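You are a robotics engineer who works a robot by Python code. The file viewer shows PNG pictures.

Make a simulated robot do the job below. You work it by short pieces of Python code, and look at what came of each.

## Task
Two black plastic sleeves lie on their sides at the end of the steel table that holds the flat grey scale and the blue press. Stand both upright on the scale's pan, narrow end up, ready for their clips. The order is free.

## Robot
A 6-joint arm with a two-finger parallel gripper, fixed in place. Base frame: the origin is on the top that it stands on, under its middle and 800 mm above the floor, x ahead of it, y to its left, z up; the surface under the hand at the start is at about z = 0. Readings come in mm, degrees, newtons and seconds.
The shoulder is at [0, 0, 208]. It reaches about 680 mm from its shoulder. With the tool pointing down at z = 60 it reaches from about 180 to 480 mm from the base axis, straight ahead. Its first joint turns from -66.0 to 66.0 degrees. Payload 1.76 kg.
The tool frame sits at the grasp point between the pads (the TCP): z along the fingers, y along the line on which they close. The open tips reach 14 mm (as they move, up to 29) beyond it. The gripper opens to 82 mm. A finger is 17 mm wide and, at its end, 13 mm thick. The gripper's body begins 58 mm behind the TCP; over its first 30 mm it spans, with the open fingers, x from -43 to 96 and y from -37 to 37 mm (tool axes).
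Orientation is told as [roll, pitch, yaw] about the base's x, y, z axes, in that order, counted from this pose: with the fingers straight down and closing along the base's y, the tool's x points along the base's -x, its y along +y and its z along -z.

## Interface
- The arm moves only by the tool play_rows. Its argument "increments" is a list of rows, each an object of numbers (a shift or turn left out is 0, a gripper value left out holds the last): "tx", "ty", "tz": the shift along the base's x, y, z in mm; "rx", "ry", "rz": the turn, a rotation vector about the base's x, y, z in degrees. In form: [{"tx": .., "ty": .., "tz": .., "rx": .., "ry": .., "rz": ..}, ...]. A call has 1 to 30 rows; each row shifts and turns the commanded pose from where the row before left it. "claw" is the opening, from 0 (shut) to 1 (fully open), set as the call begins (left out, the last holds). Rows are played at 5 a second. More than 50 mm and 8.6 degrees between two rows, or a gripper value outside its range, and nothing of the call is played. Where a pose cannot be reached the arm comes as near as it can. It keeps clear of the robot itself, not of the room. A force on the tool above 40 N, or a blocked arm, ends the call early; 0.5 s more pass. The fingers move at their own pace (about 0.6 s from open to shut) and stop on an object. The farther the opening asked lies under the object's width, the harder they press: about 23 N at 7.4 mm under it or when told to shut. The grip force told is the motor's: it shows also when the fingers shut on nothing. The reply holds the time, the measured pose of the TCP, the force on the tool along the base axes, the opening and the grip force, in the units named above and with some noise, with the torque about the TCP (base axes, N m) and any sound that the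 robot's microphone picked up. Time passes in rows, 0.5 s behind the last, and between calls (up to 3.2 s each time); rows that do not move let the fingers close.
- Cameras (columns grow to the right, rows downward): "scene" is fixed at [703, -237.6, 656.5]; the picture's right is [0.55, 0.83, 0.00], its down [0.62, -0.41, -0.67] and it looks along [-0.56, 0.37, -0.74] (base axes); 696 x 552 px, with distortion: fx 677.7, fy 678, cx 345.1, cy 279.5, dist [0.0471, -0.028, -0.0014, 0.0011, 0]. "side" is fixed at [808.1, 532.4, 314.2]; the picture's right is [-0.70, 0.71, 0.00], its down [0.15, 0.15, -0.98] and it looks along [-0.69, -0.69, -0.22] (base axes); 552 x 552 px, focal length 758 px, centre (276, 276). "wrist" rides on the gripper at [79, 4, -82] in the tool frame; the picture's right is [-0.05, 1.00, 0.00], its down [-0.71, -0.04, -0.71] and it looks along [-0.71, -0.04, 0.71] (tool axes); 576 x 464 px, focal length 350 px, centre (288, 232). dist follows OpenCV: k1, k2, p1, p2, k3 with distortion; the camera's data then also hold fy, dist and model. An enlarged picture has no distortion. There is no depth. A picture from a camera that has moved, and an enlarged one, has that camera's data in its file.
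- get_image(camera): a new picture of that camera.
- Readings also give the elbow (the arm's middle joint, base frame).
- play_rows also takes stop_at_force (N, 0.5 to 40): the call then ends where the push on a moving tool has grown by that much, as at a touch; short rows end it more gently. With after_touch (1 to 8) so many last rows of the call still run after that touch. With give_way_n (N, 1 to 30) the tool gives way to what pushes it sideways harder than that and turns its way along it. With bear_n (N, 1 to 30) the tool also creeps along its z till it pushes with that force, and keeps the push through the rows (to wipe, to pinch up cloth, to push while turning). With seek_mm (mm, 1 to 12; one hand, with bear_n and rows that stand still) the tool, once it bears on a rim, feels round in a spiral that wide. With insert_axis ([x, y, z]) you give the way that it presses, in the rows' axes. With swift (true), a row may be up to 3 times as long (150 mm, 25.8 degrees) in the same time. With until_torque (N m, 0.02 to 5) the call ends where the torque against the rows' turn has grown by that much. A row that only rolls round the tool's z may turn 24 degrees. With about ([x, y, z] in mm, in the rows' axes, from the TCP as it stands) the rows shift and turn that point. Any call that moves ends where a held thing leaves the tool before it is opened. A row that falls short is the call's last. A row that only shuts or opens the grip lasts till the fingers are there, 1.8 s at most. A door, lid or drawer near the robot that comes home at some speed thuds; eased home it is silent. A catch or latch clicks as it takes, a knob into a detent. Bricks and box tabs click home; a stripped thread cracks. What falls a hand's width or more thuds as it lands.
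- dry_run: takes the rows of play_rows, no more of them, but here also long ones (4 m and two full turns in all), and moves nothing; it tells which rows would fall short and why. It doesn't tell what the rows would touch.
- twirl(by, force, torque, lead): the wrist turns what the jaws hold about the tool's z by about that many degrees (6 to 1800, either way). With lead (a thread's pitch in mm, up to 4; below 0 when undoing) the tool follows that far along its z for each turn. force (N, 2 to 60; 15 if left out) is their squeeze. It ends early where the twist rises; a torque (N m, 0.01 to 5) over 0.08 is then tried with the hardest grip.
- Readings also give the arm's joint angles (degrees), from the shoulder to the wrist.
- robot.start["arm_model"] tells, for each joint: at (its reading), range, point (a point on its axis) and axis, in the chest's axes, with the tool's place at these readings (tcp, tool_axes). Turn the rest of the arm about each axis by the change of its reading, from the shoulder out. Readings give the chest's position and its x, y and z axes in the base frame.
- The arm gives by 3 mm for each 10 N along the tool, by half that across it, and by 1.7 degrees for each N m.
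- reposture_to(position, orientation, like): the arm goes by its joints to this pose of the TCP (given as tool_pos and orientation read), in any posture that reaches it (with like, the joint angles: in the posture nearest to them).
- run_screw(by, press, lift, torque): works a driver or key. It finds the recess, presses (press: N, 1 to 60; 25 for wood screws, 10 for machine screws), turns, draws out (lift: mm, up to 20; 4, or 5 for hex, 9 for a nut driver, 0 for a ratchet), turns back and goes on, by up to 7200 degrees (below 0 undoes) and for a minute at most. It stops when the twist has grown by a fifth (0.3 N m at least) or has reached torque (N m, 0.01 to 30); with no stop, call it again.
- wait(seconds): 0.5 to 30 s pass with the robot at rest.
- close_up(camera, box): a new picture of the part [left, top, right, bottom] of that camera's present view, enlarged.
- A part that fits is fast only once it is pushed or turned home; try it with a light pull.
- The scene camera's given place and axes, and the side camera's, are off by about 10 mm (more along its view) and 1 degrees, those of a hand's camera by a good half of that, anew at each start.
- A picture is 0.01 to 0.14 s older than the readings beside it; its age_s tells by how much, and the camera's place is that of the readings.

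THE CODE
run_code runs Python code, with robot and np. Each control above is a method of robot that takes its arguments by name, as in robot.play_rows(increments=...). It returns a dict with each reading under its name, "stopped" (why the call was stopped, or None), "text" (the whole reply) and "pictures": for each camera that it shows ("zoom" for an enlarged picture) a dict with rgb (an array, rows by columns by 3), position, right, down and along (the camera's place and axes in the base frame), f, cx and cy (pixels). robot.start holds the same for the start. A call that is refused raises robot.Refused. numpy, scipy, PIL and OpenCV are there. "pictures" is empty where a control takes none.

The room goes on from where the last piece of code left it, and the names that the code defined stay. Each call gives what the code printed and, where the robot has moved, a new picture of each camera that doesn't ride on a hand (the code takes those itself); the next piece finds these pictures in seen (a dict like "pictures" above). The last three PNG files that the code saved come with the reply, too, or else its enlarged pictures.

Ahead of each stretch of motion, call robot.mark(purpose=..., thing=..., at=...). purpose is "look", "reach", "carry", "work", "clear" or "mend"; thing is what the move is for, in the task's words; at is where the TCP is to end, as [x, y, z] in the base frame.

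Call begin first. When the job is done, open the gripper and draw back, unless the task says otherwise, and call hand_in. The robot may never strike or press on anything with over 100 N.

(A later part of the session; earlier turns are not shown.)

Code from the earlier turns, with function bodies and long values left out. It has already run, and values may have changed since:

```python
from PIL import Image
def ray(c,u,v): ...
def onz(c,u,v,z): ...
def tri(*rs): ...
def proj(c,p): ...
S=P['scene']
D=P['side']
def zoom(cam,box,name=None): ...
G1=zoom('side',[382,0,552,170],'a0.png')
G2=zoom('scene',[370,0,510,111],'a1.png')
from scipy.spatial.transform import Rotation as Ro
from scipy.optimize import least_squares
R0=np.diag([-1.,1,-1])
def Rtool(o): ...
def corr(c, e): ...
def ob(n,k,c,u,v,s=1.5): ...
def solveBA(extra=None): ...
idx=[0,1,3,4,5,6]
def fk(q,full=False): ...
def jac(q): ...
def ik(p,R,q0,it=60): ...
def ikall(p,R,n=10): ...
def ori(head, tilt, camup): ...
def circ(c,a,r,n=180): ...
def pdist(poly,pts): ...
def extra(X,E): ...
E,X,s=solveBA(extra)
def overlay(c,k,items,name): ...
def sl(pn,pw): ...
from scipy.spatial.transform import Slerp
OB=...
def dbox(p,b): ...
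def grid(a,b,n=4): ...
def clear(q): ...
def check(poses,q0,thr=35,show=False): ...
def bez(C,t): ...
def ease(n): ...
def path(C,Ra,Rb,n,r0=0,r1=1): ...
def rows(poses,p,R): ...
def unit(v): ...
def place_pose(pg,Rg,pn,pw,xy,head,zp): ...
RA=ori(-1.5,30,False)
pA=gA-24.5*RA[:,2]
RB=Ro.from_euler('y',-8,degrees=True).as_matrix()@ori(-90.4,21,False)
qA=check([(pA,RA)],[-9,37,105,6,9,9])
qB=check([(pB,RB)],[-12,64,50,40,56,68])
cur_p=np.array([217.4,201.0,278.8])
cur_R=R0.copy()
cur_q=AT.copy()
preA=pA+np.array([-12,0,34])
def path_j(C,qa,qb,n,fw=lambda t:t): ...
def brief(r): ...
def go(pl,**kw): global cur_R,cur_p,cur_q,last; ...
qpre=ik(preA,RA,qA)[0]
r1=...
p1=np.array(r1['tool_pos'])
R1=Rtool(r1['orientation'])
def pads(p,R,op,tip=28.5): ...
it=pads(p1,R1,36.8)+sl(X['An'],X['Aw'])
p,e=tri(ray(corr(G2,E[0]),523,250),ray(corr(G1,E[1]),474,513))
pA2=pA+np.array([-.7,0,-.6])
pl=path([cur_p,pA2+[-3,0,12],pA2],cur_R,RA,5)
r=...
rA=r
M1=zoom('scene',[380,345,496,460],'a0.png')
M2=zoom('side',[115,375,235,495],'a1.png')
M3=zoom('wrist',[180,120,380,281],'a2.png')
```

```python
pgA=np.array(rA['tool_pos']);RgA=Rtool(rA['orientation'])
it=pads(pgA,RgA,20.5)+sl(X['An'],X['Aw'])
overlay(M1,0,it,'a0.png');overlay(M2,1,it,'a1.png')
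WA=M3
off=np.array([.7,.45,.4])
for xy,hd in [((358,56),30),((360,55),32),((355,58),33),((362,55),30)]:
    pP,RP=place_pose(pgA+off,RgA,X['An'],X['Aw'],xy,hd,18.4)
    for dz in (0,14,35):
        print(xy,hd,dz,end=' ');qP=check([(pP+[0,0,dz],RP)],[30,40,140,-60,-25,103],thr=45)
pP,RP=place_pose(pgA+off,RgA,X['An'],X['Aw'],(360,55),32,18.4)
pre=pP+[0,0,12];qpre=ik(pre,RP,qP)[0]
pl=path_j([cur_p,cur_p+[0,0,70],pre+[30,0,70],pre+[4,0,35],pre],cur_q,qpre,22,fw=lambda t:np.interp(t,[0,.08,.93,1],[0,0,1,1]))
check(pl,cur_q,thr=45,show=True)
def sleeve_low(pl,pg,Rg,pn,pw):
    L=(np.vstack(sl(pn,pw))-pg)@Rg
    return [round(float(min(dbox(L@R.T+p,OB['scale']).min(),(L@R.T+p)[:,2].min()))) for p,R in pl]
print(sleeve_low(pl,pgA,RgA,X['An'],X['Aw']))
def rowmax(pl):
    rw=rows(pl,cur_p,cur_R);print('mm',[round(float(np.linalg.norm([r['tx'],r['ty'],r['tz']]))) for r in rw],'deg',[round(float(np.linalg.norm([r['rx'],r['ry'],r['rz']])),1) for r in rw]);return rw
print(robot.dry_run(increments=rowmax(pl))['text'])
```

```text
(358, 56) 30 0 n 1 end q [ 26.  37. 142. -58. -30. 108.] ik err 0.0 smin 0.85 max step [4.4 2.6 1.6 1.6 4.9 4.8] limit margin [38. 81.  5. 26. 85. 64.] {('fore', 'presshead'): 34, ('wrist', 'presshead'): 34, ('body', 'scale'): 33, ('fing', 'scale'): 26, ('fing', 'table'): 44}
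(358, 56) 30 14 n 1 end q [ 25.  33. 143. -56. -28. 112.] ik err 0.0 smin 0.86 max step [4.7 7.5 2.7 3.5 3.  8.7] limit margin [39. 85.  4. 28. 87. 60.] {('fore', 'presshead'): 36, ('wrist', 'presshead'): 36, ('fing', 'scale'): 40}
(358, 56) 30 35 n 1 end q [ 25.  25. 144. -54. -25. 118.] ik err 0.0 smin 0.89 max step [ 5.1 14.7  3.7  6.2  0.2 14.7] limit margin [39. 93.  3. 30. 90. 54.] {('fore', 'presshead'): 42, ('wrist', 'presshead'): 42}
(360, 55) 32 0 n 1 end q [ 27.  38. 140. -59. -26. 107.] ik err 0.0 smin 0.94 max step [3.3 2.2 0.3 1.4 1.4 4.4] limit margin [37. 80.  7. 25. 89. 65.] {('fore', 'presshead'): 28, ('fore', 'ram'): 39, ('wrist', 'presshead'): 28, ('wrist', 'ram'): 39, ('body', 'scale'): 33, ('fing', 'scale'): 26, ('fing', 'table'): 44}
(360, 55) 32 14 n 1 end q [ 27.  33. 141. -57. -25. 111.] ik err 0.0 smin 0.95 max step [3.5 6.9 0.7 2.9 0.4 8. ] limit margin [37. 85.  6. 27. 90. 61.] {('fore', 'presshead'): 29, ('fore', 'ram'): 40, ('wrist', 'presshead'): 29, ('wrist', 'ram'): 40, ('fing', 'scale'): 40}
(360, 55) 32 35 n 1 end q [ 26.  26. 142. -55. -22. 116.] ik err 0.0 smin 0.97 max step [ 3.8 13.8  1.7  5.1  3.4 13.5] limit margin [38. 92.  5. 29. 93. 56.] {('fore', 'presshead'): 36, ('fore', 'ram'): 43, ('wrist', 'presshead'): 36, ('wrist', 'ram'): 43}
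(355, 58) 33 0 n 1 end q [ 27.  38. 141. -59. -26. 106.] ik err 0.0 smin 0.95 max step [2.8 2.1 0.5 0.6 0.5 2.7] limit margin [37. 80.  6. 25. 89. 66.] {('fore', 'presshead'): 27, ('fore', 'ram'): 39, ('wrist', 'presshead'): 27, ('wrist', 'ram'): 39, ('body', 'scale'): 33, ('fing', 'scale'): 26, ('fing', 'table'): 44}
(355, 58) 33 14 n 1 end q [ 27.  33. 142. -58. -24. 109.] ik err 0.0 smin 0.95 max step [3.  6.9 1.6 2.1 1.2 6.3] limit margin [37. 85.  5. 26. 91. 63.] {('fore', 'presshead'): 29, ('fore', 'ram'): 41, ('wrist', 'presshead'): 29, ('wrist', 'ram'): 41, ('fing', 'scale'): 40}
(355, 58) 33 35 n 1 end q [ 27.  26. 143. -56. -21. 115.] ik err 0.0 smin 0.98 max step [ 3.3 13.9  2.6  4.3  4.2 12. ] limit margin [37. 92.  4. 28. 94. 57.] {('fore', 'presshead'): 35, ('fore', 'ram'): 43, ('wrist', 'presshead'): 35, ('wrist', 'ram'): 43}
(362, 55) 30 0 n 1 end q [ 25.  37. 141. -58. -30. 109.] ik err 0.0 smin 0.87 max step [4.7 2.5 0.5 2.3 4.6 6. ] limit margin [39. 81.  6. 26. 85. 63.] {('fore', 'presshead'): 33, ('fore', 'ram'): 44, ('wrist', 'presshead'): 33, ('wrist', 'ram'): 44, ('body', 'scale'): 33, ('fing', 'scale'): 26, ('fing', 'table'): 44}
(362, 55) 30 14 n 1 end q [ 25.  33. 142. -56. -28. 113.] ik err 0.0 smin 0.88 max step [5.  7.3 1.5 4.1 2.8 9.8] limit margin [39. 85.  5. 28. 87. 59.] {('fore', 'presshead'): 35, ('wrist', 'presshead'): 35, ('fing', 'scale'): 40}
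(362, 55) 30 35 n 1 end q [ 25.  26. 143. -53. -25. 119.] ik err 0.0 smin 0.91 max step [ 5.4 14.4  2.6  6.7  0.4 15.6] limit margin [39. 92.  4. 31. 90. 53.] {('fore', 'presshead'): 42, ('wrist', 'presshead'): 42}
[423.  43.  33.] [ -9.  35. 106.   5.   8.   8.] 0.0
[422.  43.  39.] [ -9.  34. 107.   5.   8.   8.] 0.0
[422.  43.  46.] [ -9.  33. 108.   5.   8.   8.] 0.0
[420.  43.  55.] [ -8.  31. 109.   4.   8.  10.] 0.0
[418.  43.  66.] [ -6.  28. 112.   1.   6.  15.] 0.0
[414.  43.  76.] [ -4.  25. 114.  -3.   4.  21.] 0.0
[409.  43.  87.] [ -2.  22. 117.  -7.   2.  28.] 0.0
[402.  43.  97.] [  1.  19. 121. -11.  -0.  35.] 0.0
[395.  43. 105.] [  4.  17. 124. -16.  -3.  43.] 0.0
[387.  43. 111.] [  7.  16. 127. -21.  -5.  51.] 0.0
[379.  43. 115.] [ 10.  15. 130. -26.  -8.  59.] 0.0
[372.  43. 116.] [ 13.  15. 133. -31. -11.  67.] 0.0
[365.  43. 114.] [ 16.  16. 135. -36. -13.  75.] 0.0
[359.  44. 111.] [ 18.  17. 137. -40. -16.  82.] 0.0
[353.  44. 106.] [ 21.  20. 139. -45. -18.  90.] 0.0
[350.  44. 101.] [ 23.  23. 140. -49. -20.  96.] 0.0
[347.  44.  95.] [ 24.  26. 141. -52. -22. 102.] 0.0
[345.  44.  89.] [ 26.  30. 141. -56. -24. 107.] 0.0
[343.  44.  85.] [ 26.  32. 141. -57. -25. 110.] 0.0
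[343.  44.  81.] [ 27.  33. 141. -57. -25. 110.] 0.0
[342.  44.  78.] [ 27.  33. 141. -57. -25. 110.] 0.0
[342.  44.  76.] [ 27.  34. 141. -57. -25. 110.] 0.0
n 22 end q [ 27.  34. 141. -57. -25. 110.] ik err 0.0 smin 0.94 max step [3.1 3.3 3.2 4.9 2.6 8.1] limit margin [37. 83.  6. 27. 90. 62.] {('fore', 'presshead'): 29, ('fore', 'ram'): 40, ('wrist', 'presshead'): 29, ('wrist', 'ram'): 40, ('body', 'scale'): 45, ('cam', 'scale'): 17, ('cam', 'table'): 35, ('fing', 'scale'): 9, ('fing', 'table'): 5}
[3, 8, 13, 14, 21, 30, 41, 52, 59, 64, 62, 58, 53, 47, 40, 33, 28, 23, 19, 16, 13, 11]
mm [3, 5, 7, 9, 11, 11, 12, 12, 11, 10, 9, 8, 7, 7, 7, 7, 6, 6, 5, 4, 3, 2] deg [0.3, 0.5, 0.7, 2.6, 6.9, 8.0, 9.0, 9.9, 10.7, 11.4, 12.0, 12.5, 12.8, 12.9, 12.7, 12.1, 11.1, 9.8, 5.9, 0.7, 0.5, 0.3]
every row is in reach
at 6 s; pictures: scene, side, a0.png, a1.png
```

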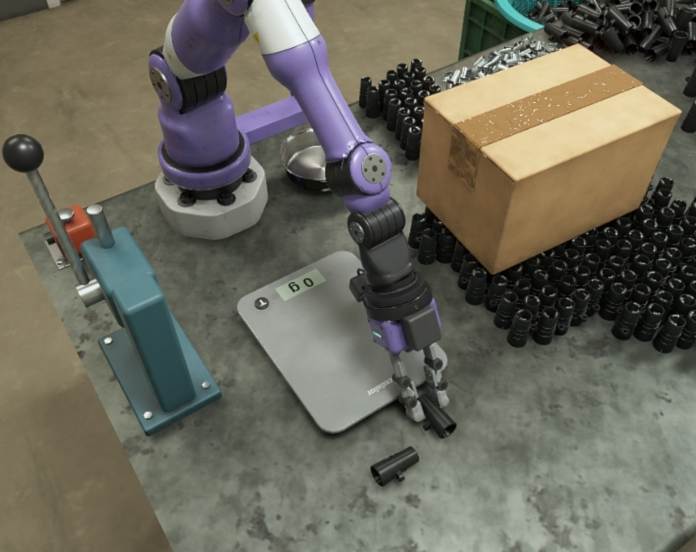

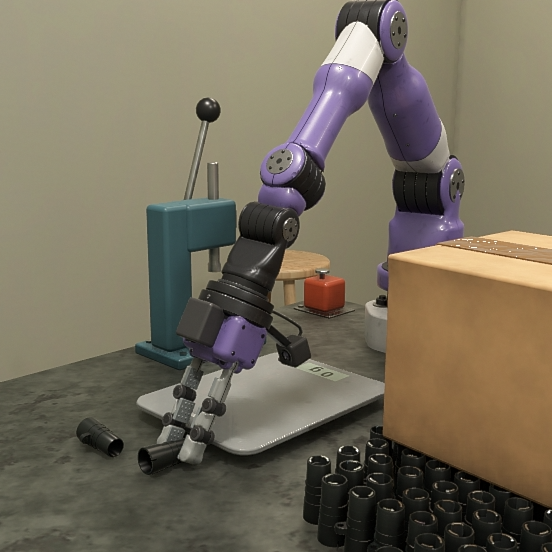

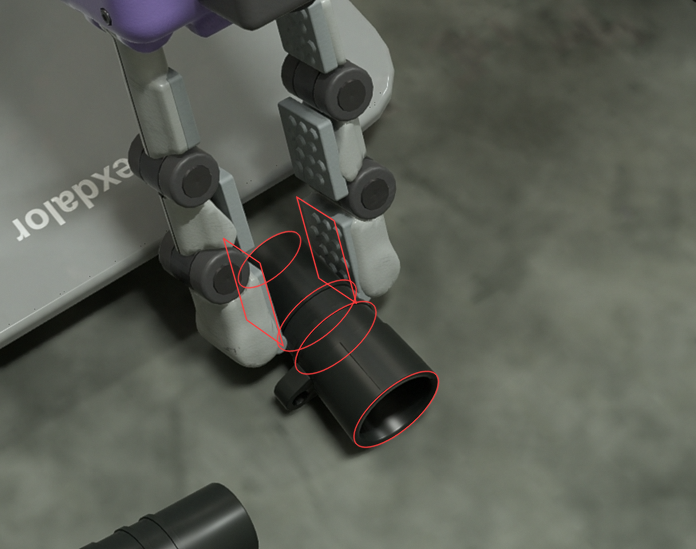

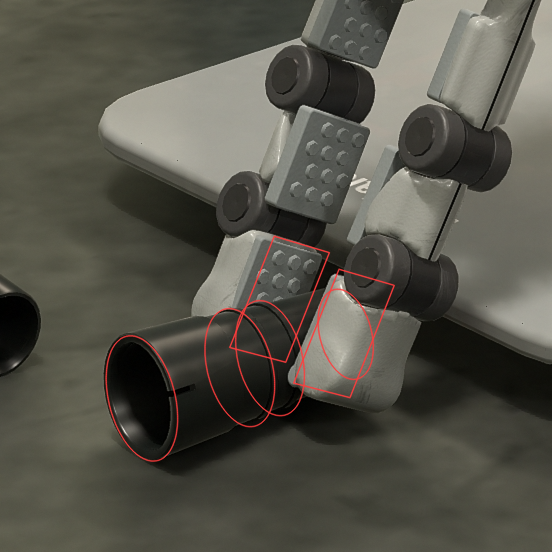

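```python
def sstep(t,a=0,b=1): u=np.clip((t-a)/(b-a),0,1);return u*u*(3-2*u)
def dense_j(C,qa,qb,fw=sstep,N=150):
    out=[];q=np.array(qa,float)
    for t in np.linspace(0,1,N+1):
        p=bez(C,t);q[3:]=(qa+(qb-qa)*fw(t))[3:]
        for _ in range(6):
            J,pp,RR=jac(q);dq=np.linalg.solve(J[:3,:3],p-pp);q[:3]+=dq*min(1,10/(np.abs(dq).max()+1e-9))
        out.append((p,fk(q)[1]))
    return out
def pin(dn,Ra,Rb):
    ea=Ro.from_matrix(Ra@dn[0][1].T).as_rotvec();eb=Ro.from_matrix(Rb@dn[-1][1].T).as_rotvec()
    return [(p,Ro.from_rotvec(ea*(1-t)+eb*t).as_matrix()@R) for (p,R),t in zip(dn,np.linspace(0,1,len(dn)))]
def resample(dn,mm=30,deg=8.3,up=(.3,.65),down=(.7,.45,.2)):
    Pp=np.array([p for p,R in dn]);Rr=Ro.from_matrix([R for p,R in dn])
    ds=((np.linalg.norm(np.diff(Pp,axis=0),axis=1)/mm)**4+(np.degrees((Rr[1:]*Rr[:-1].inv()).magnitude())/deg)**4)**.25+1e-9
    s=np.r_[0,np.cumsum(ds)];m=max(0,int(np.ceil(s[-1]-sum(up)-sum(down))))
    v=np.cumsum(np.r_[up,np.ones(m),down]);v=np.minimum(v/v[-1]*s[-1],s[-1]);sl_=Slerp(s,Rr)
    return [(np.array([np.interp(x,s,Pp[:,i]) for i in range(3)]),sl_(x).as_matrix()) for x in v]
pP,RP=place_pose(pgA+off,RgA,X['An'],X['Aw'],(358,56),30,18.4)
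pre=pP+[0,0,10];qpre=ik(pre,RP,qP)[0]
pl=resample(pin(dense_j([cur_p,cur_p+[0,0,70],pre+[30,0,60],pre+[2,0,30],pre],cur_q,qpre,lambda t:sstep(t,.04,.98)),cur_R,RP),mm=22)
check(pl,cur_q,thr=45);low=sleeve_low(pl,pgA,RgA,X['An'],X['Aw']);print(low)
rw=rowmax(pl);d=robot.dry_run(increments=rw)['text'];print(d)
if d.startswith('every row') and min(low[1:])>7:
    robot.mark(purpose='carry',thing='first black plastic sleeve',at=[float(v) for v in np.round(pP,1)])
    r=go(pl);r2=r
    c=proj(corr(S,E[0]),[358,56,50]);M1=zoom('scene',[int(c[0]-58),int(c[1]-46),int(c[0]+58),int(c[1]+46)])
    c=proj(corr(D,E[1]),[358,56,50]);M2=zoom('side',[int(c[0]-55),int(c[1]-55),int(c[0]+55),int(c[1]+55)])
    M3=zoom('wrist',[180,120,380,281],'a2.png')
    p2=np.array(r['tool_pos']);R2=Rtool(r['orientation'])
    tf=lambda x:R2@RgA.T@(x-pgA-off)+p2+off
    it=sl(tf(X['An']),tf(X['Aw']))
    overlay(M1,0,it,'a0.png');overlay(M2,1,it,'a1.png')
```

```text
n 24 end q [ 25.  34. 142. -57. -29. 111.] ik err 0.0 smin 0.86 max step [2.1 4.8 3.7 3.6 2.2 6. ] limit margin [39. 83.  4. 27. 86. 61.] {('fore', 'presshead'): 35, ('wrist', 'presshead'): 35, ('body', 'scale'): 43, ('cam', 'scale'): 19, ('cam', 'table'): 38, ('fing', 'scale'): 10, ('fing', 'table'): 8}
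[6, 13, 23, 34, 43, 50, 54, 57, 59, 57, 55, 53, 50, 47, 44, 41, 38, 35, 32, 28, 24, 19, 13, 9]
mm [6, 14, 19, 14, 10, 8, 7, 6, 5, 5, 4, 4, 4, 4, 4, 4, 4, 4, 4, 5, 6, 6, 6, 4] deg [0.6, 1.6, 5.9, 7.8, 8.1, 8.1, 8.1, 8.1, 8.2, 8.2, 8.2, 8.2, 8.2, 8.2, 8.2, 8.2, 8.2, 8.2, 8.2, 8.2, 8.1, 5.7, 3.4, 0.8]
every row is in reach
{'stopped': None, 't': 11.3, 'tool_pos': [340.9, 45.8, 74.0], 'orientation': [0.6, 63.3, -149.5], 'force': [-0.6, -0.3, 0.2], 'opening': 19.7, 'finger_force': 18.0, 'joint angles': [25.2, 33.9, 0.0, 142.4, -56.8, -28.9, 110.7]}
  > joints allow a turn about the tool's z of: [60.0, -280.0]
err [ 1.4   0.58 -0.48] [-0.22  0.09 -0.1 ] model err [-1.03 -0.63  0.29]
at 11 s; pictures: scene, side, a2.png, a0.png, a1.png
```

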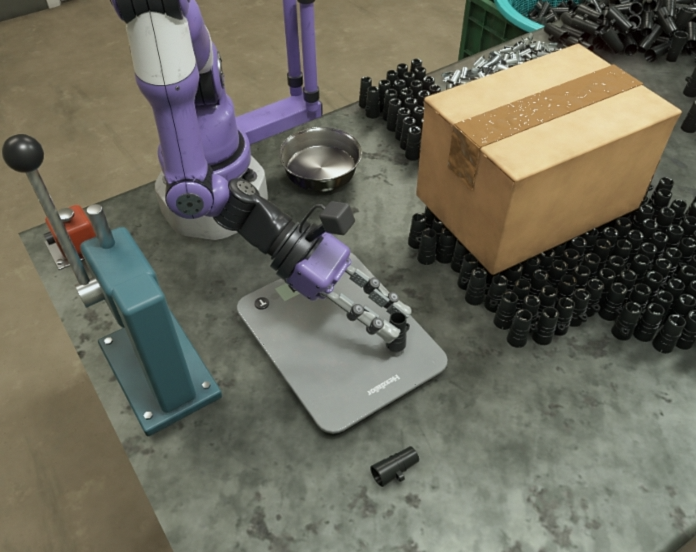

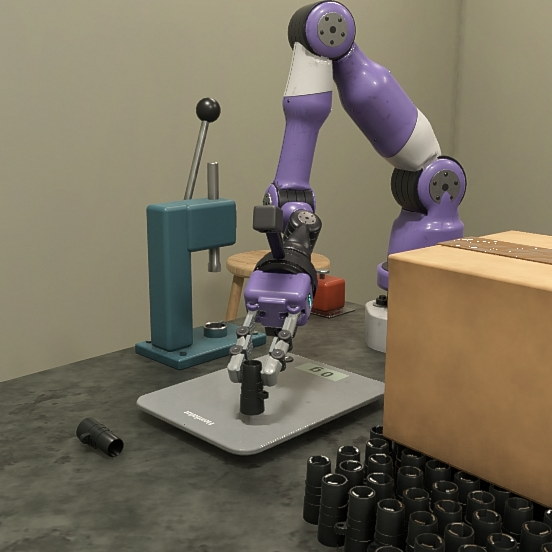

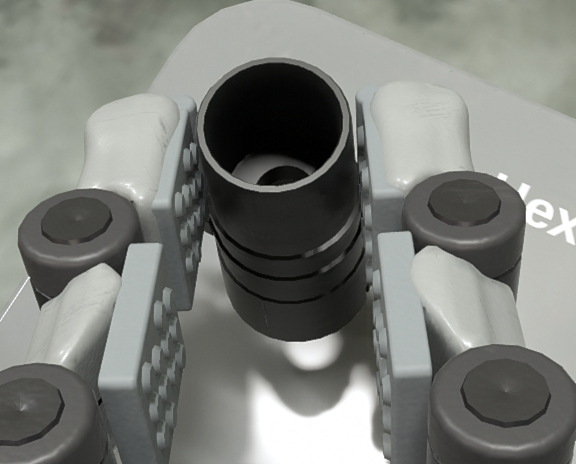

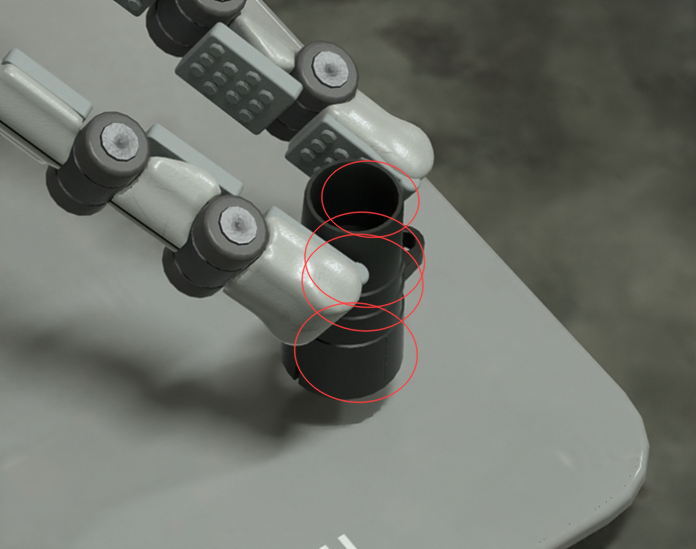

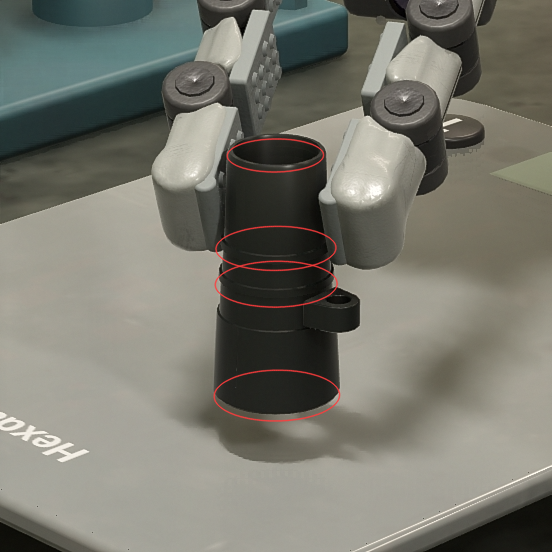

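```python
pl=[(cur_p-[0,0,z],cur_R) for z in np.cumsum([3.5,3,1.4,.8,.7,.7,.7,.7,.7])]
r=go(pl,stop_at_force=2);r3=r
M2=zoom('side',[198,335,308,445],'a1.png');M1=zoom('scene',[260,260,450,410],'a0.png');M3=zoom('wrist',[180,120,380,281],'a2.png')
```

```text
{'stopped': "stopped in row 9: the force on the tool changed by as much as was asked; the commanded pose now lies on the row's line, as far along as the tool got", 't': 13.5, 'tool_pos': [338.5, 44.4, 64.0], 'orientation': [0.8, 63.3, -149.3], 'force': [0.3, 0.3, -0.1], 'opening': 19.7, 'finger_force': 18.6, 'joint angles': [25.7, 37.4, 0.0, 141.7, -58.2, -30.0, 107.6]}
  > joints allow a turn about the tool's z of: [60.0, -280.0]
  > stopped in row 9: the force on the tool changed by as much as was asked; the commanded pose now lies on the row's line, as far along as the tool got
err [-1.   -0.82  1.72] [-0.3   0.04 -0.08] model err [ 0.85 -0.26  0.02]
at 14 s; pictures: scene, side, a1.png, a0.png, a2.png
```

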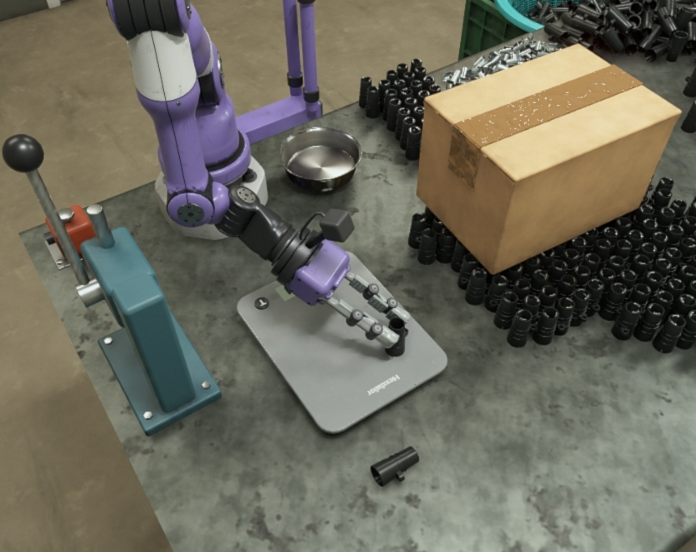

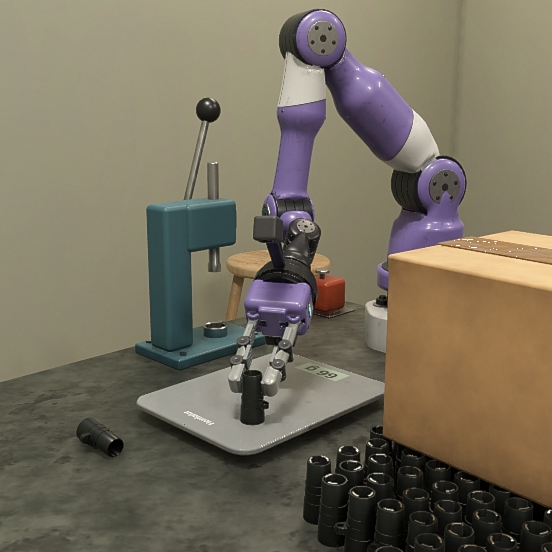

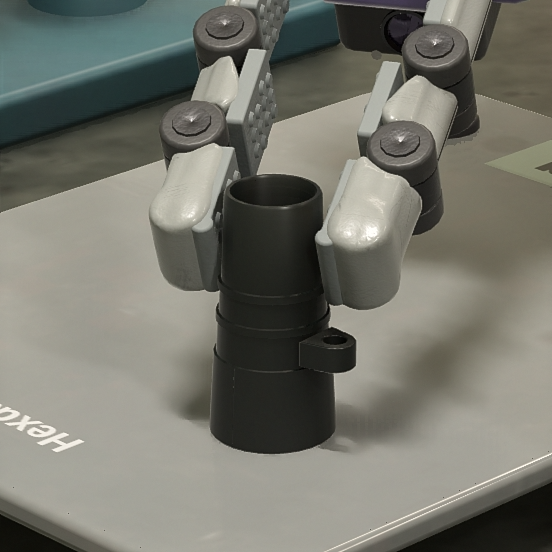

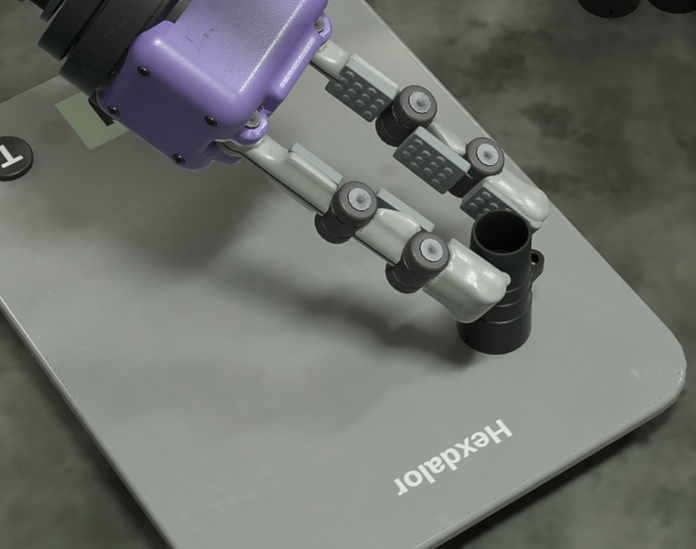

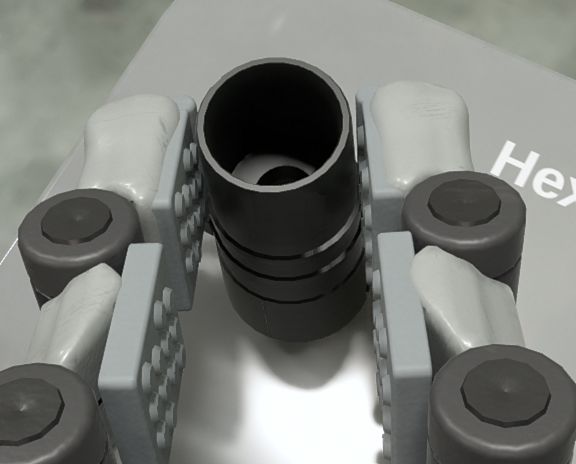

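```python
pT,eT=tri(ray(corr(M1,E[0]),501,233),ray(corr(M2,E[1]),273,191));print('top',pT,eT)
OB['sleeveA']=((pT[0]-12,pT[1]-12,18),(pT[0]+12,pT[1]+18,66))
cur_p=np.array([pP[0],pP[1],64.2]);cur_R=RP
gB=X['Bn']+13*unit(X['Bw']-X['Bn']);pB=gB-25.1*RB[:,2]-off
preB=pB+[-4,6,30]
qB=ik(pB,RB,qB)[0];qpreB=ik(preB,RB,qB)[0];print(qB,qpreB)
up=cur_p+[0,0,26];qup=ik(up,cur_R,cur_q)[0]
dn=[(cur_p+(up-cur_p)*t,cur_R) for t in np.linspace(0,1,10)[:-1]]+pin(dense_j([up,up+[0,0,45],[430,20,150],preB+[-6,8,45],preB],qup,qpreB,lambda t:sstep(t,0,1)),cur_R,RB)
plB=resample(dn,mm=24)
check(plB[2:],cur_q,thr=45,show=True);rw=rowmax(plB);print(robot.dry_run(increments=rw+rows([(pB,RB)],preB,RB))['text'])
for xy,hd in [((352,-22),-30),((355,-20),-28),((350,-25),-32)]:
    pP2,RP2=place_pose(pB+off,RB,X['Bn'],X['Bw'],xy,hd,18.4)
    pre2=pP2+[0,0,10];q2=ik(pre2,RP2,[-43,52,139,75,-20,-84])[0]
    pl2=resample(pin(dense_j([pB,pB+[-8,0,80],pre2+[40,0,100],pre2+[2,0,60],pre2],qB,q2,lambda t:sstep(t,.04,.95)),RB,RP2),mm=24)
    check(pl2,qB,thr=45)
```

```text
top [357.25  54.5   64.75] [np.float64(0.1949286814712833), np.float64(0.19492868147112605)]
[-12.48  64.49  49.3   42.21  55.82  66.92] [-13.78  61.14  48.57  47.39  59.06  62.21]
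[343.  44. 104.] [ 24.  24. 143. -53. -25. 114.] 0.0
[349.  42. 112.] [ 23.  21. 141. -49. -21. 112.] 0.0
[356.  41. 118.] [ 21.  18. 139. -45. -18. 110.] 0.0
[362.  39. 121.] [ 19.  16. 136. -41. -14. 108.] 0.0
[369.  37. 124.] [ 17.  14. 133. -36. -10. 105.] 0.0
[376.  34. 126.] [ 14.  13. 130. -31.  -6. 103.] 0.0
[384.  32. 128.] [ 11.  13. 127. -25.  -2. 100.] 0.0
[391.  30. 128.] [  8.  13. 123. -19.   3.  97.] 0.0
[399.  27. 128.] [  4.  14. 119. -13.   9.  93.] 0.0
[408.  24. 127.] [  0.  16. 114.  -6.  15.  90.] 0.0
[417.  21. 125.] [ -4.  19. 108.   2.  21.  86.] 0.0
[426.  18. 121.] [ -8.  24. 100.  10.  28.  81.] 0.0
[436.  14. 115.] [-11.  30.  91.  20.  36.  77.] 0.0
[446.   9. 105.] [-14.  39.  78.  30.  45.  71.] 0.0
[455.   5.  91.] [-14.  50.  63.  40.  53.  66.] 0.0
[460.   1.  77.] [-14.  57.  54.  45.  57.  63.] 0.0
[462.  -1.  67.] [-14.  60.  50.  47.  59.  62.] 0.0
[463.  -1.  63.] [-14.  61.  49.  47.  59.  62.] 0.0
n 18 end q [-14.  61.  49.  47.  59.  62.] ik err 0.0 smin 0.36 max step [ 4.  13.4 14.8 10.3  8.6  6.3] limit margin [40. 57.  4. 31. 56. 58.] {('fore', 'presshead'): 44, ('wrist', 'presshead'): 44, ('fing', 'scale'): 25, ('fing', 'table'): 29, ('fing', 'sleeveA'): 17}
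mm [7, 15, 18, 10, 9, 8, 8, 8, 8, 8, 9, 9, 10, 11, 12, 14, 18, 15, 10, 5] deg [0.0, 0.0, 5.7, 8.0, 8.1, 8.1, 8.1, 8.1, 8.1, 8.1, 8.1, 8.0, 8.0, 8.0, 7.9, 7.7, 7.2, 4.2, 1.6, 0.3]
every row is in reach
n 33 end q [-41.  49. 140.  75. -20. -87.] ik err 0.0 smin 0.46 max step [1.4 5.7 6.6 1.4 3.2 6.5] limit margin [23. 55.  6.  9. 59. 85.] {('fore', 'box'): 15, ('wrist', 'box'): 15, ('body', 'scale'): 27, ('body', 'sleeveA'): 42, ('cam', 'sleeveA'): 31, ('fing', 'scale'): 22, ('fing', 'table'): 6, ('fing', 'sleeveA'): 16}
n 33 end q [-40.  49. 140.  75. -23. -87.] ik err 0.0 smin 0.46 max step [1.5 5.7 6.6 1.4 3.3 6.5] limit margin [24. 55.  5.  9. 59. 85.] {('fore', 'box'): 15, ('wrist', 'box'): 15, ('body', 'scale'): 27, ('body', 'sleeveA'): 40, ('cam', 'sleeveA'): 30, ('fing', 'scale'): 22, ('fing', 'table'): 6, ('fing', 'sleeveA'): 14}
n 33 end q [-42.  49. 139.  74. -18. -87.] ik err 0.0 smin 0.46 max step [1.4 5.7 6.5 1.4 3.1 6.5] limit margin [22. 55.  7. 10. 59. 85.] {('fore', 'box'): 15, ('wrist', 'box'): 15, ('body', 'scale'): 27, ('body', 'sleeveA'): 42, ('cam', 'sleeveA'): 32, ('fing', 'scale'): 21, ('fing', 'table'): 6, ('fing', 'sleeveA'): 17}
at 14 s; pictures: scene, side
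```

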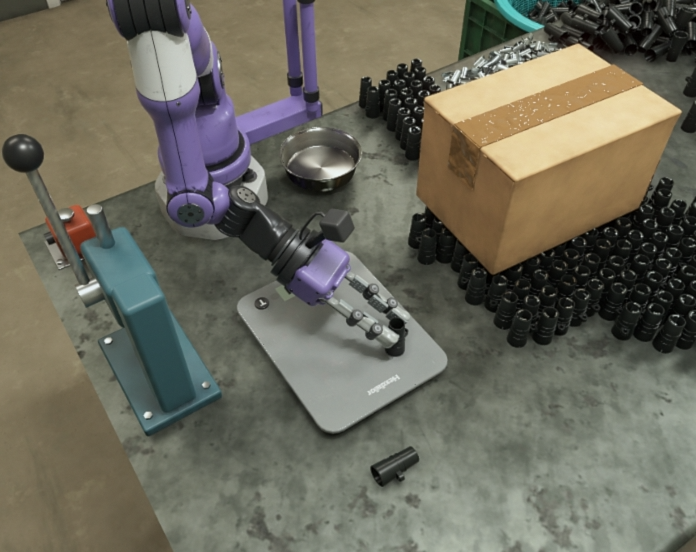

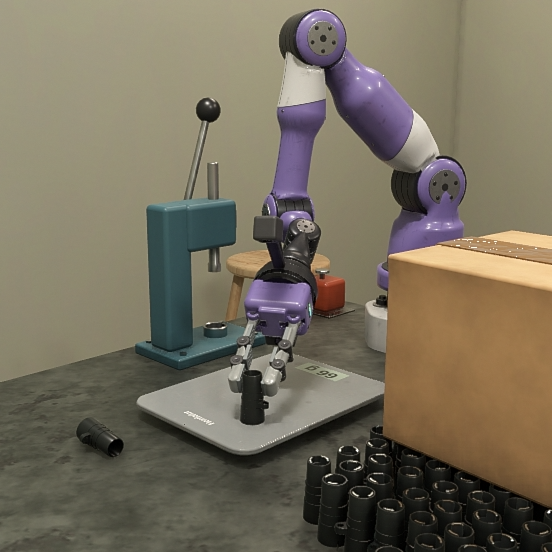

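```python
up=cur_p+[0,0,34];qup=ik(up,cur_R,cur_q)[0]
plB=resample(pin(dense_j([up,up+[8,0,28],[430,20,145],preB+[-6,8,45],preB],qup,qpreB,lambda t:sstep(t,0,1)),cur_R,RB),mm=18)
check(plB,qup,thr=45)
robot.mark(purpose='clear',thing='first black plastic sleeve',at=[float(v) for v in np.round(up,1)])
r=go([(cur_p,cur_R)]*3+[(cur_p+[0,0,z],cur_R) for z in (7,20,34)],claw=0.41)
if not r['stopped']:
    robot.mark(purpose='reach',thing='second black plastic sleeve',at=[float(v) for v in np.round(pB,1)])
    r=go(plB)
r4=r;p4=np.array(r['tool_pos']);R4=Rtool(r['orientation'])
M1=zoom('scene',[355,395,471,490]);M2=zoom('side',[62,360,162,460]);M3=zoom('wrist',[180,70,380,241])
it=pads(p4+off,R4,r['opening'],27.1)+sl(X['Bn'],X['Bw'])
overlay(M1,0,it,'a0.png');overlay(M2,1,it,'a1.png');overlay(M3,2,it,'a2.png')
```

```text
n 19 end q [-14.  61.  49.  47.  59.  62.] ik err 0.0 smin 0.36 max step [ 3.9  9.2 13.2 10.1  8.4  5.5] limit margin [39. 57.  4. 31. 56. 55.] {('fore', 'presshead'): 43, ('wrist', 'presshead'): 43, ('fing', 'scale'): 25, ('fing', 'table'): 29, ('fing', 'sleeveA'): 16}
{'stopped': None, 't': 15.6, 'tool_pos': [340.1, 46.6, 98.1], 'orientation': [0.8, 63.3, -149.3], 'force': [0.4, -0.2, 0.0], 'opening': 33.1, 'finger_force': 0.0, 'joint angles': [24.4, 25.5, 0.0, 143.7, -53.4, -25.4, 117.7]}
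  > joints allow a turn about the tool's z of: [50.0, -290.0]
err [ 0.6   1.38 -0.1 ] [-0.3   0.04 -0.08] model err [-0.28 -0.46 -0.11]
{'stopped': None, 't': 19.9, 'tool_pos': [461.8, -3.5, 62.2], 'orientation': [8.8, -20.6, -93.5], 'force': [1.1, 0.2, 0.0], 'opening': 33.1, 'finger_force': 0.1, 'joint angles': [-13.6, 60.7, 0.0, 49.4, 46.5, 58.7, 63.0]}
  > joints allow a turn about the tool's z of: [110.0, -230.0]
err [-0.74 -2.   -0.3 ] [ 0.12 -0.23  0.04] model err [0.72 1.38 0.11]
at 20 s; pictures: scene, side, a0.png, a1.png, a2.png
```

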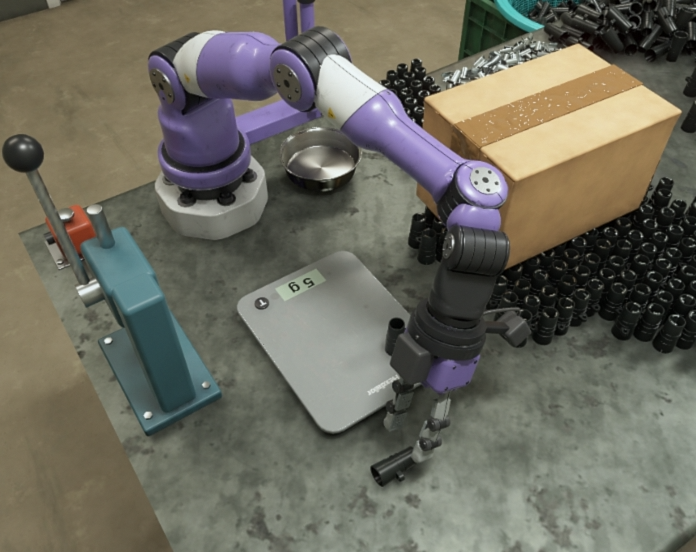

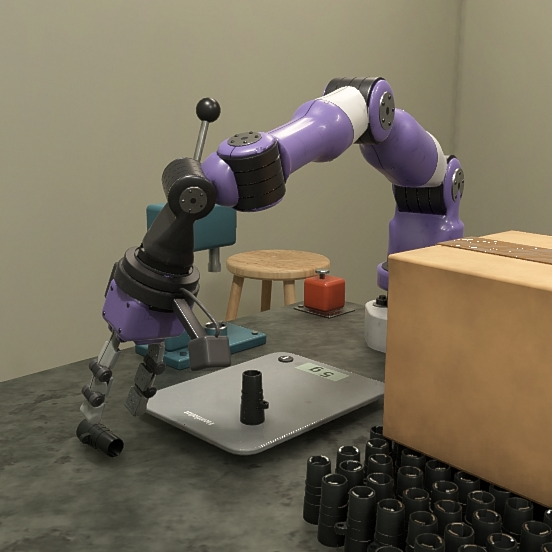

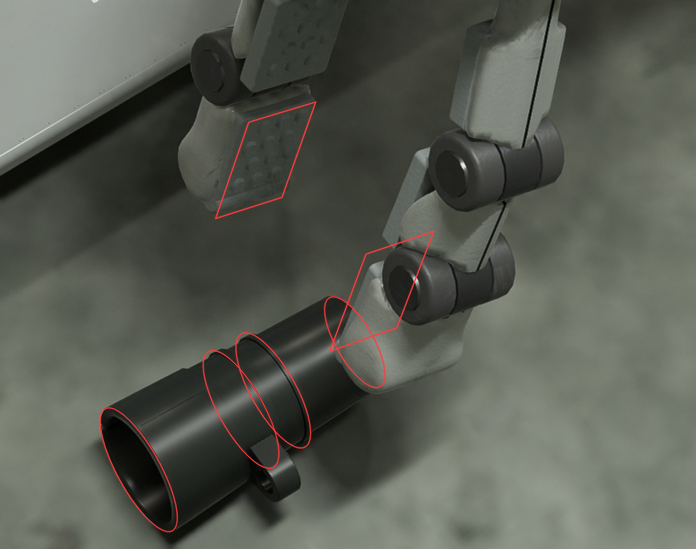

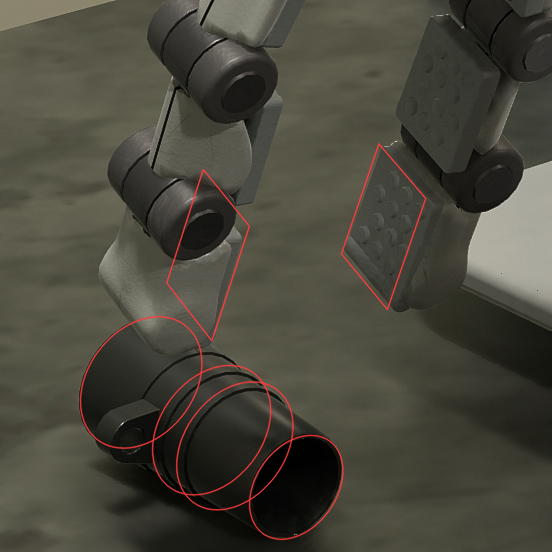

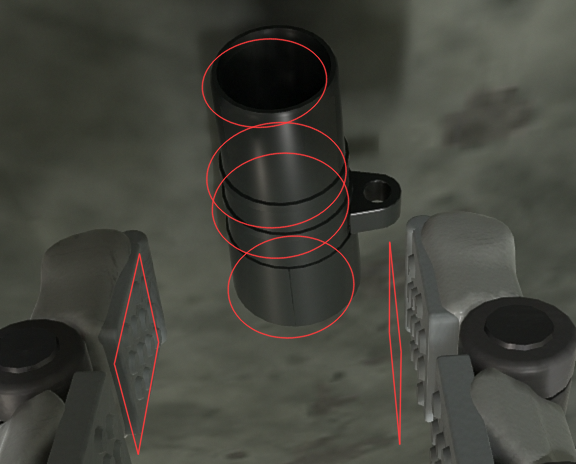

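```python
c1=corr(M1,E[0]);c2=corr(M2,E[1])
# features in the tool frame (same as measured at the first grasp), fit only a shift
hw=33.1/2+10.6;kz=1.37+.5
feat=[(c1,(-9.3,-hw,kz),(209,70)),(c1,(-9.3,hw,kz),(403,287)),(c2,(9.3,hw,kz),(205,229)),(c2,(9.3,-hw,kz),(500,180)),(c1,(0,-17.3,15.0+.5),(265,148)),(c2,(0,-17.3,15.5),(387,222))]
print(R4)
f=lambda d:np.concatenate([proj(c,p4+d+R4@np.array(x))-uv for c,x,uv in feat])
sol=least_squares(f,np.zeros(3));print(sol.x,sol.fun)
print('actual - commanded',p4+sol.x-preB,'assumed',off)
```

```text
[[ 0.06  0.99  0.13]
 [ 0.93 -0.01 -0.36]
 [-0.35  0.14 -0.93]]
[0.26 1.08 0.57] [ 0.64 -2.25 -0.38 -2.99 -0.41 -1.85 -5.8   1.89 -0.47  3.32  4.51  1.13]
actual - commanded [-0.49 -0.93  0.27] assumed [0.7  0.45 0.4 ]
at 20 s; pictures: none, as the robot has not moved
```

```python
pB2=pB+[1.0,0.3,0]
pl=path([cur_p,pB2+[-1.2,1.5,10],pB2],cur_R,RB,5)
r=go(pl,stop_at_force=5)
p5=np.array(r['tool_pos']);R5=Rtool(r['orientation']);offB=np.array([.26,1.08,.57])
M1=zoom('scene',[355,410,471,502]);M2=zoom('side',[62,375,162,475]);M3=zoom('wrist',[180,120,380,281],'a2.png')
it=pads(p5+offB,R5,r['opening'],27.1)
overlay(M1,0,it,'a0.png');overlay(M2,1,it,'a1.png')
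print(R5.T@(gB-p5-offB))
```

```text
{'stopped': None, 't': 21.6, 'tool_pos': [468.1, -9.3, 33.0], 'orientation': [8.8, -20.6, -93.6], 'force': [0.1, -0.6, 1.0], 'opening': 33.1, 'finger_force': 0.2, 'joint angles': [-12.3, 64.4, 0.0, 49.5, 41.8, 55.6, 67.2]}
  > joints allow a turn about the tool's z of: [100.0, -240.0]
err [ 0.56 -2.1   0.5 ] [ 0.12 -0.23 -0.06] model err [-1.    0.89 -0.74]
[ 1.22 -1.29 25.15]
at 22 s; pictures: scene, side, a2.png, a0.png, a1.png
```

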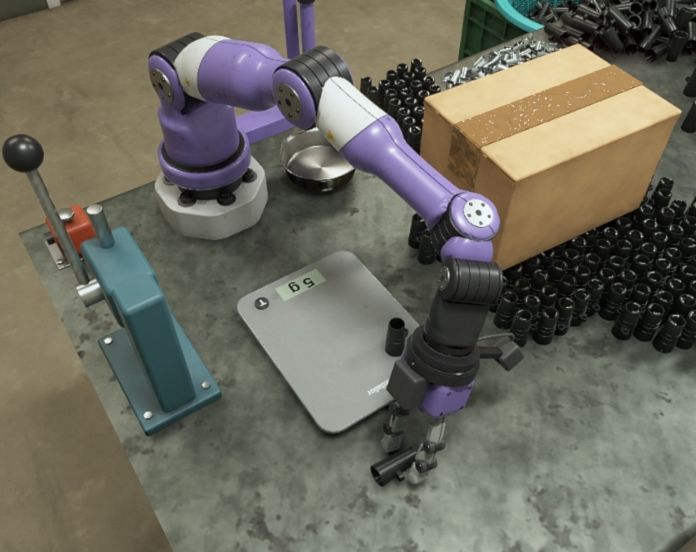

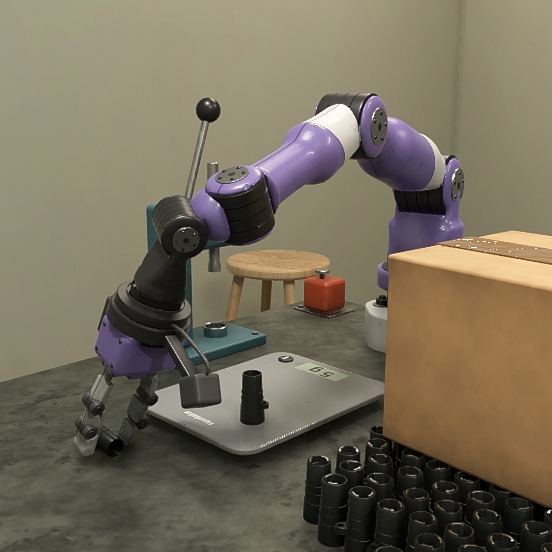

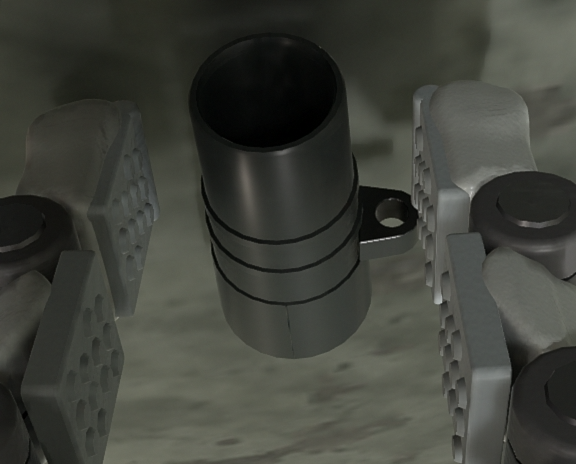

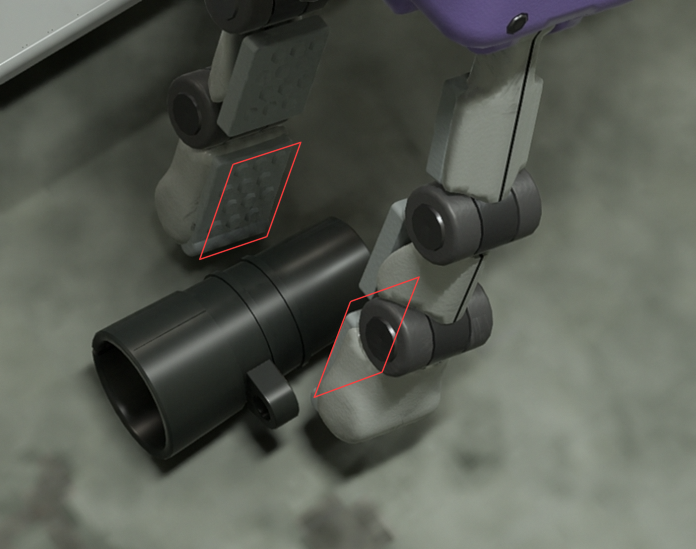

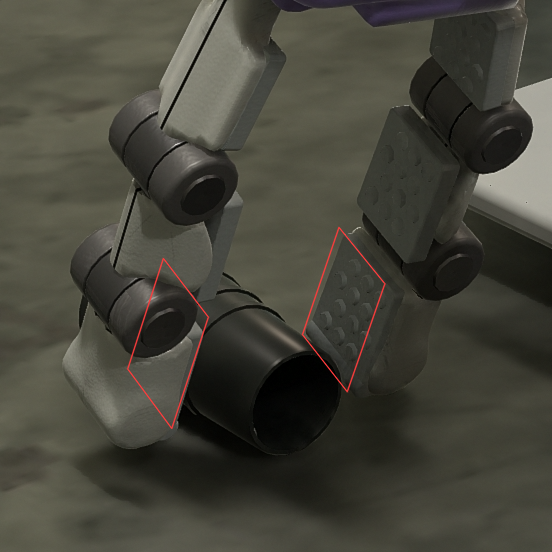

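```python
r=go([(cur_p,cur_R)],claw=0.16);rB=r
pgB=np.array(r['tool_pos']);RgB=Rtool(r['orientation'])
M1=zoom('scene',[355,410,471,502]);M2=zoom('side',[62,375,162,475]);M3=zoom('wrist',[180,120,380,281],'a2.png')
it=sl(X['Bn'],X['Bw'])
overlay(M1,0,it,'a0.png');overlay(M2,1,it,'a1.png')
def dense_w(C,qa,wf,N=150):
    out=[];q=np.array(qa,float)
    for t in np.linspace(0,1,N+1):
        p=bez(C,t);q[3:]=wf(t)
        for _ in range(6):
            J,pp,RR=jac(q);dq=np.linalg.solve(J[:3,:3],p-pp);q[:3]+=dq*min(1,10/(np.abs(dq).max()+1e-9))
        out.append((p,fk(q)[1]))
    return out
for xy,hd,q0,m5 in [((352,-22),-30,[-43,52,139,75,-20,-84],30),((352,-22),-30,[-43,52,139,75,-20,-84],15),((362,8),22,[37,53,141,-79,-35,84],-15)]:
    pP2,RP2=place_pose(pgB+offB,RgB,X['Bn'],X['Bw'],xy,hd,18.4)
    pre2=pP2+[0,0,10];q2=ik(pre2,RP2,q0)[0]
    wm=(cur_q[3:]+q2[3:])/2;wm[0]=m5
    pl2=resample(pin(dense_w([cur_p,cur_p+[-8,0,70],pre2+[40,-10,70],pre2+[2,0,40],pre2],cur_q,lambda t:bez([cur_q[3:],wm,q2[3:]],sstep(t,.04,.97))),RB,RP2),mm=24,deg=8.45)
    check(pl2,cur_q,thr=50);print(sleeve_low(pl2,pgB,RgB,X['Bn'],X['Bw']))
```

```text
{'stopped': None, 't': 22.5, 'tool_pos': [468.0, -9.1, 33.0], 'orientation': [8.8, -20.7, -93.5], 'force': [-0.8, -0.6, -0.3], 'opening': 20.3, 'finger_force': 17.8, 'joint angles': [-12.3, 64.4, 0.0, 49.5, 41.8, 55.6, 67.2]}
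  > mean force: [0.15, 0.16, 0.15]
  > joints allow a turn about the tool's z of: [100.0, -240.0]
err [ 0.46 -1.9   0.5 ] [ 0.02 -0.23  0.04] model err [-0.9   0.69 -0.74]
n 32 end q [-41.  49. 140.  75. -21. -86.] ik err 0.0 smin 0.44 max step [1.4 6.  7.7 2.2 3.3 6.5] limit margin [23. 55.  6.  9. 59. 86.] {('fore', 'box'): 29, ('fore', 'bowl'): 49, ('wrist', 'box'): 29, ('wrist', 'scale'): 48, ('wrist', 'bowl'): 46, ('body', 'scale'): 26, ('body', 'table'): 45, ('body', 'sleeveA'): 39, ('cam', 'scale'): 47, ('cam', 'sleeveA'): 30, ('fing', 'scale'): 22, ('fing', 'table'): 6, ('fing', 'sleeveA'): 17}
[6, 20, 37, 42, 43, 44, 47, 49, 52, 55, 58, 60, 63, 65, 66, 67, 66, 63, 60, 57, 54, 51, 48, 44, 41, 38, 35, 31, 27, 22, 16, 11]
n 33 end q [-41.  49. 140.  75. -21. -86.] ik err 0.0 smin 0.44 max step [1.6 6.  7.7 2.6 3.3 6.6] limit margin [23. 55.  6.  9. 59. 86.] {('fore', 'box'): 34, ('fore', 'bowl'): 49, ('wrist', 'box'): 34, ('wrist', 'scale'): 48, ('wrist', 'bowl'): 46, ('body', 'scale'): 26, ('body', 'table'): 45, ('body', 'sleeveA'): 41, ('cam', 'scale'): 47, ('cam', 'sleeveA'): 32, ('fing', 'scale'): 22, ('fing', 'table'): 6, ('fing', 'sleeveA'): 17}
[5, 20, 36, 42, 42, 44, 46, 48, 51, 54, 57, 59, 61, 63, 64, 65, 66, 64, 61, 58, 55, 52, 49, 45, 42, 39, 36, 33, 30, 26, 22, 16, 11]
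n 21 end q [ 39.  50. 141. -77. -31.  87.] ik err 0.0 smin 0.44 max step [ 5.6 10.  13.8 10.6  7.9  1.9] limit margin [25. 55.  5.  7. 59. 85.] {('upper', 'knob'): 36, ('fore', 'presscol'): 48, ('fore', 'presshead'): -3, ('fore', 'ram'): 8, ('fore', 'knob'): 34, ('wrist', 'presscol'): 40, ('wrist', 'presshead'): -3, ('wrist', 'ram'): 8, ('wrist', 'knob'): 34, ('wrist', 'scale'): 48, ('body', 'presscol'): 40, ('body', 'presshead'): 37, ('body', 'scale'): 26, ('body', 'table'): 45, ('cam', 'scale'): 47, ('cam', 'sleeveA'): 50, ('fing', 'scale'): 22, ('fing', 'table'): 6, ('fing', 'sleeveA'): 4}
[6, 20, 40, 47, 51, 54, 53, 52, 51, 50, 48, 46, 44, 42, 40, 37, 34, 29, 23, 16, 11]
at 23 s; pictures: scene, side, a2.png, a0.png, a1.png
```

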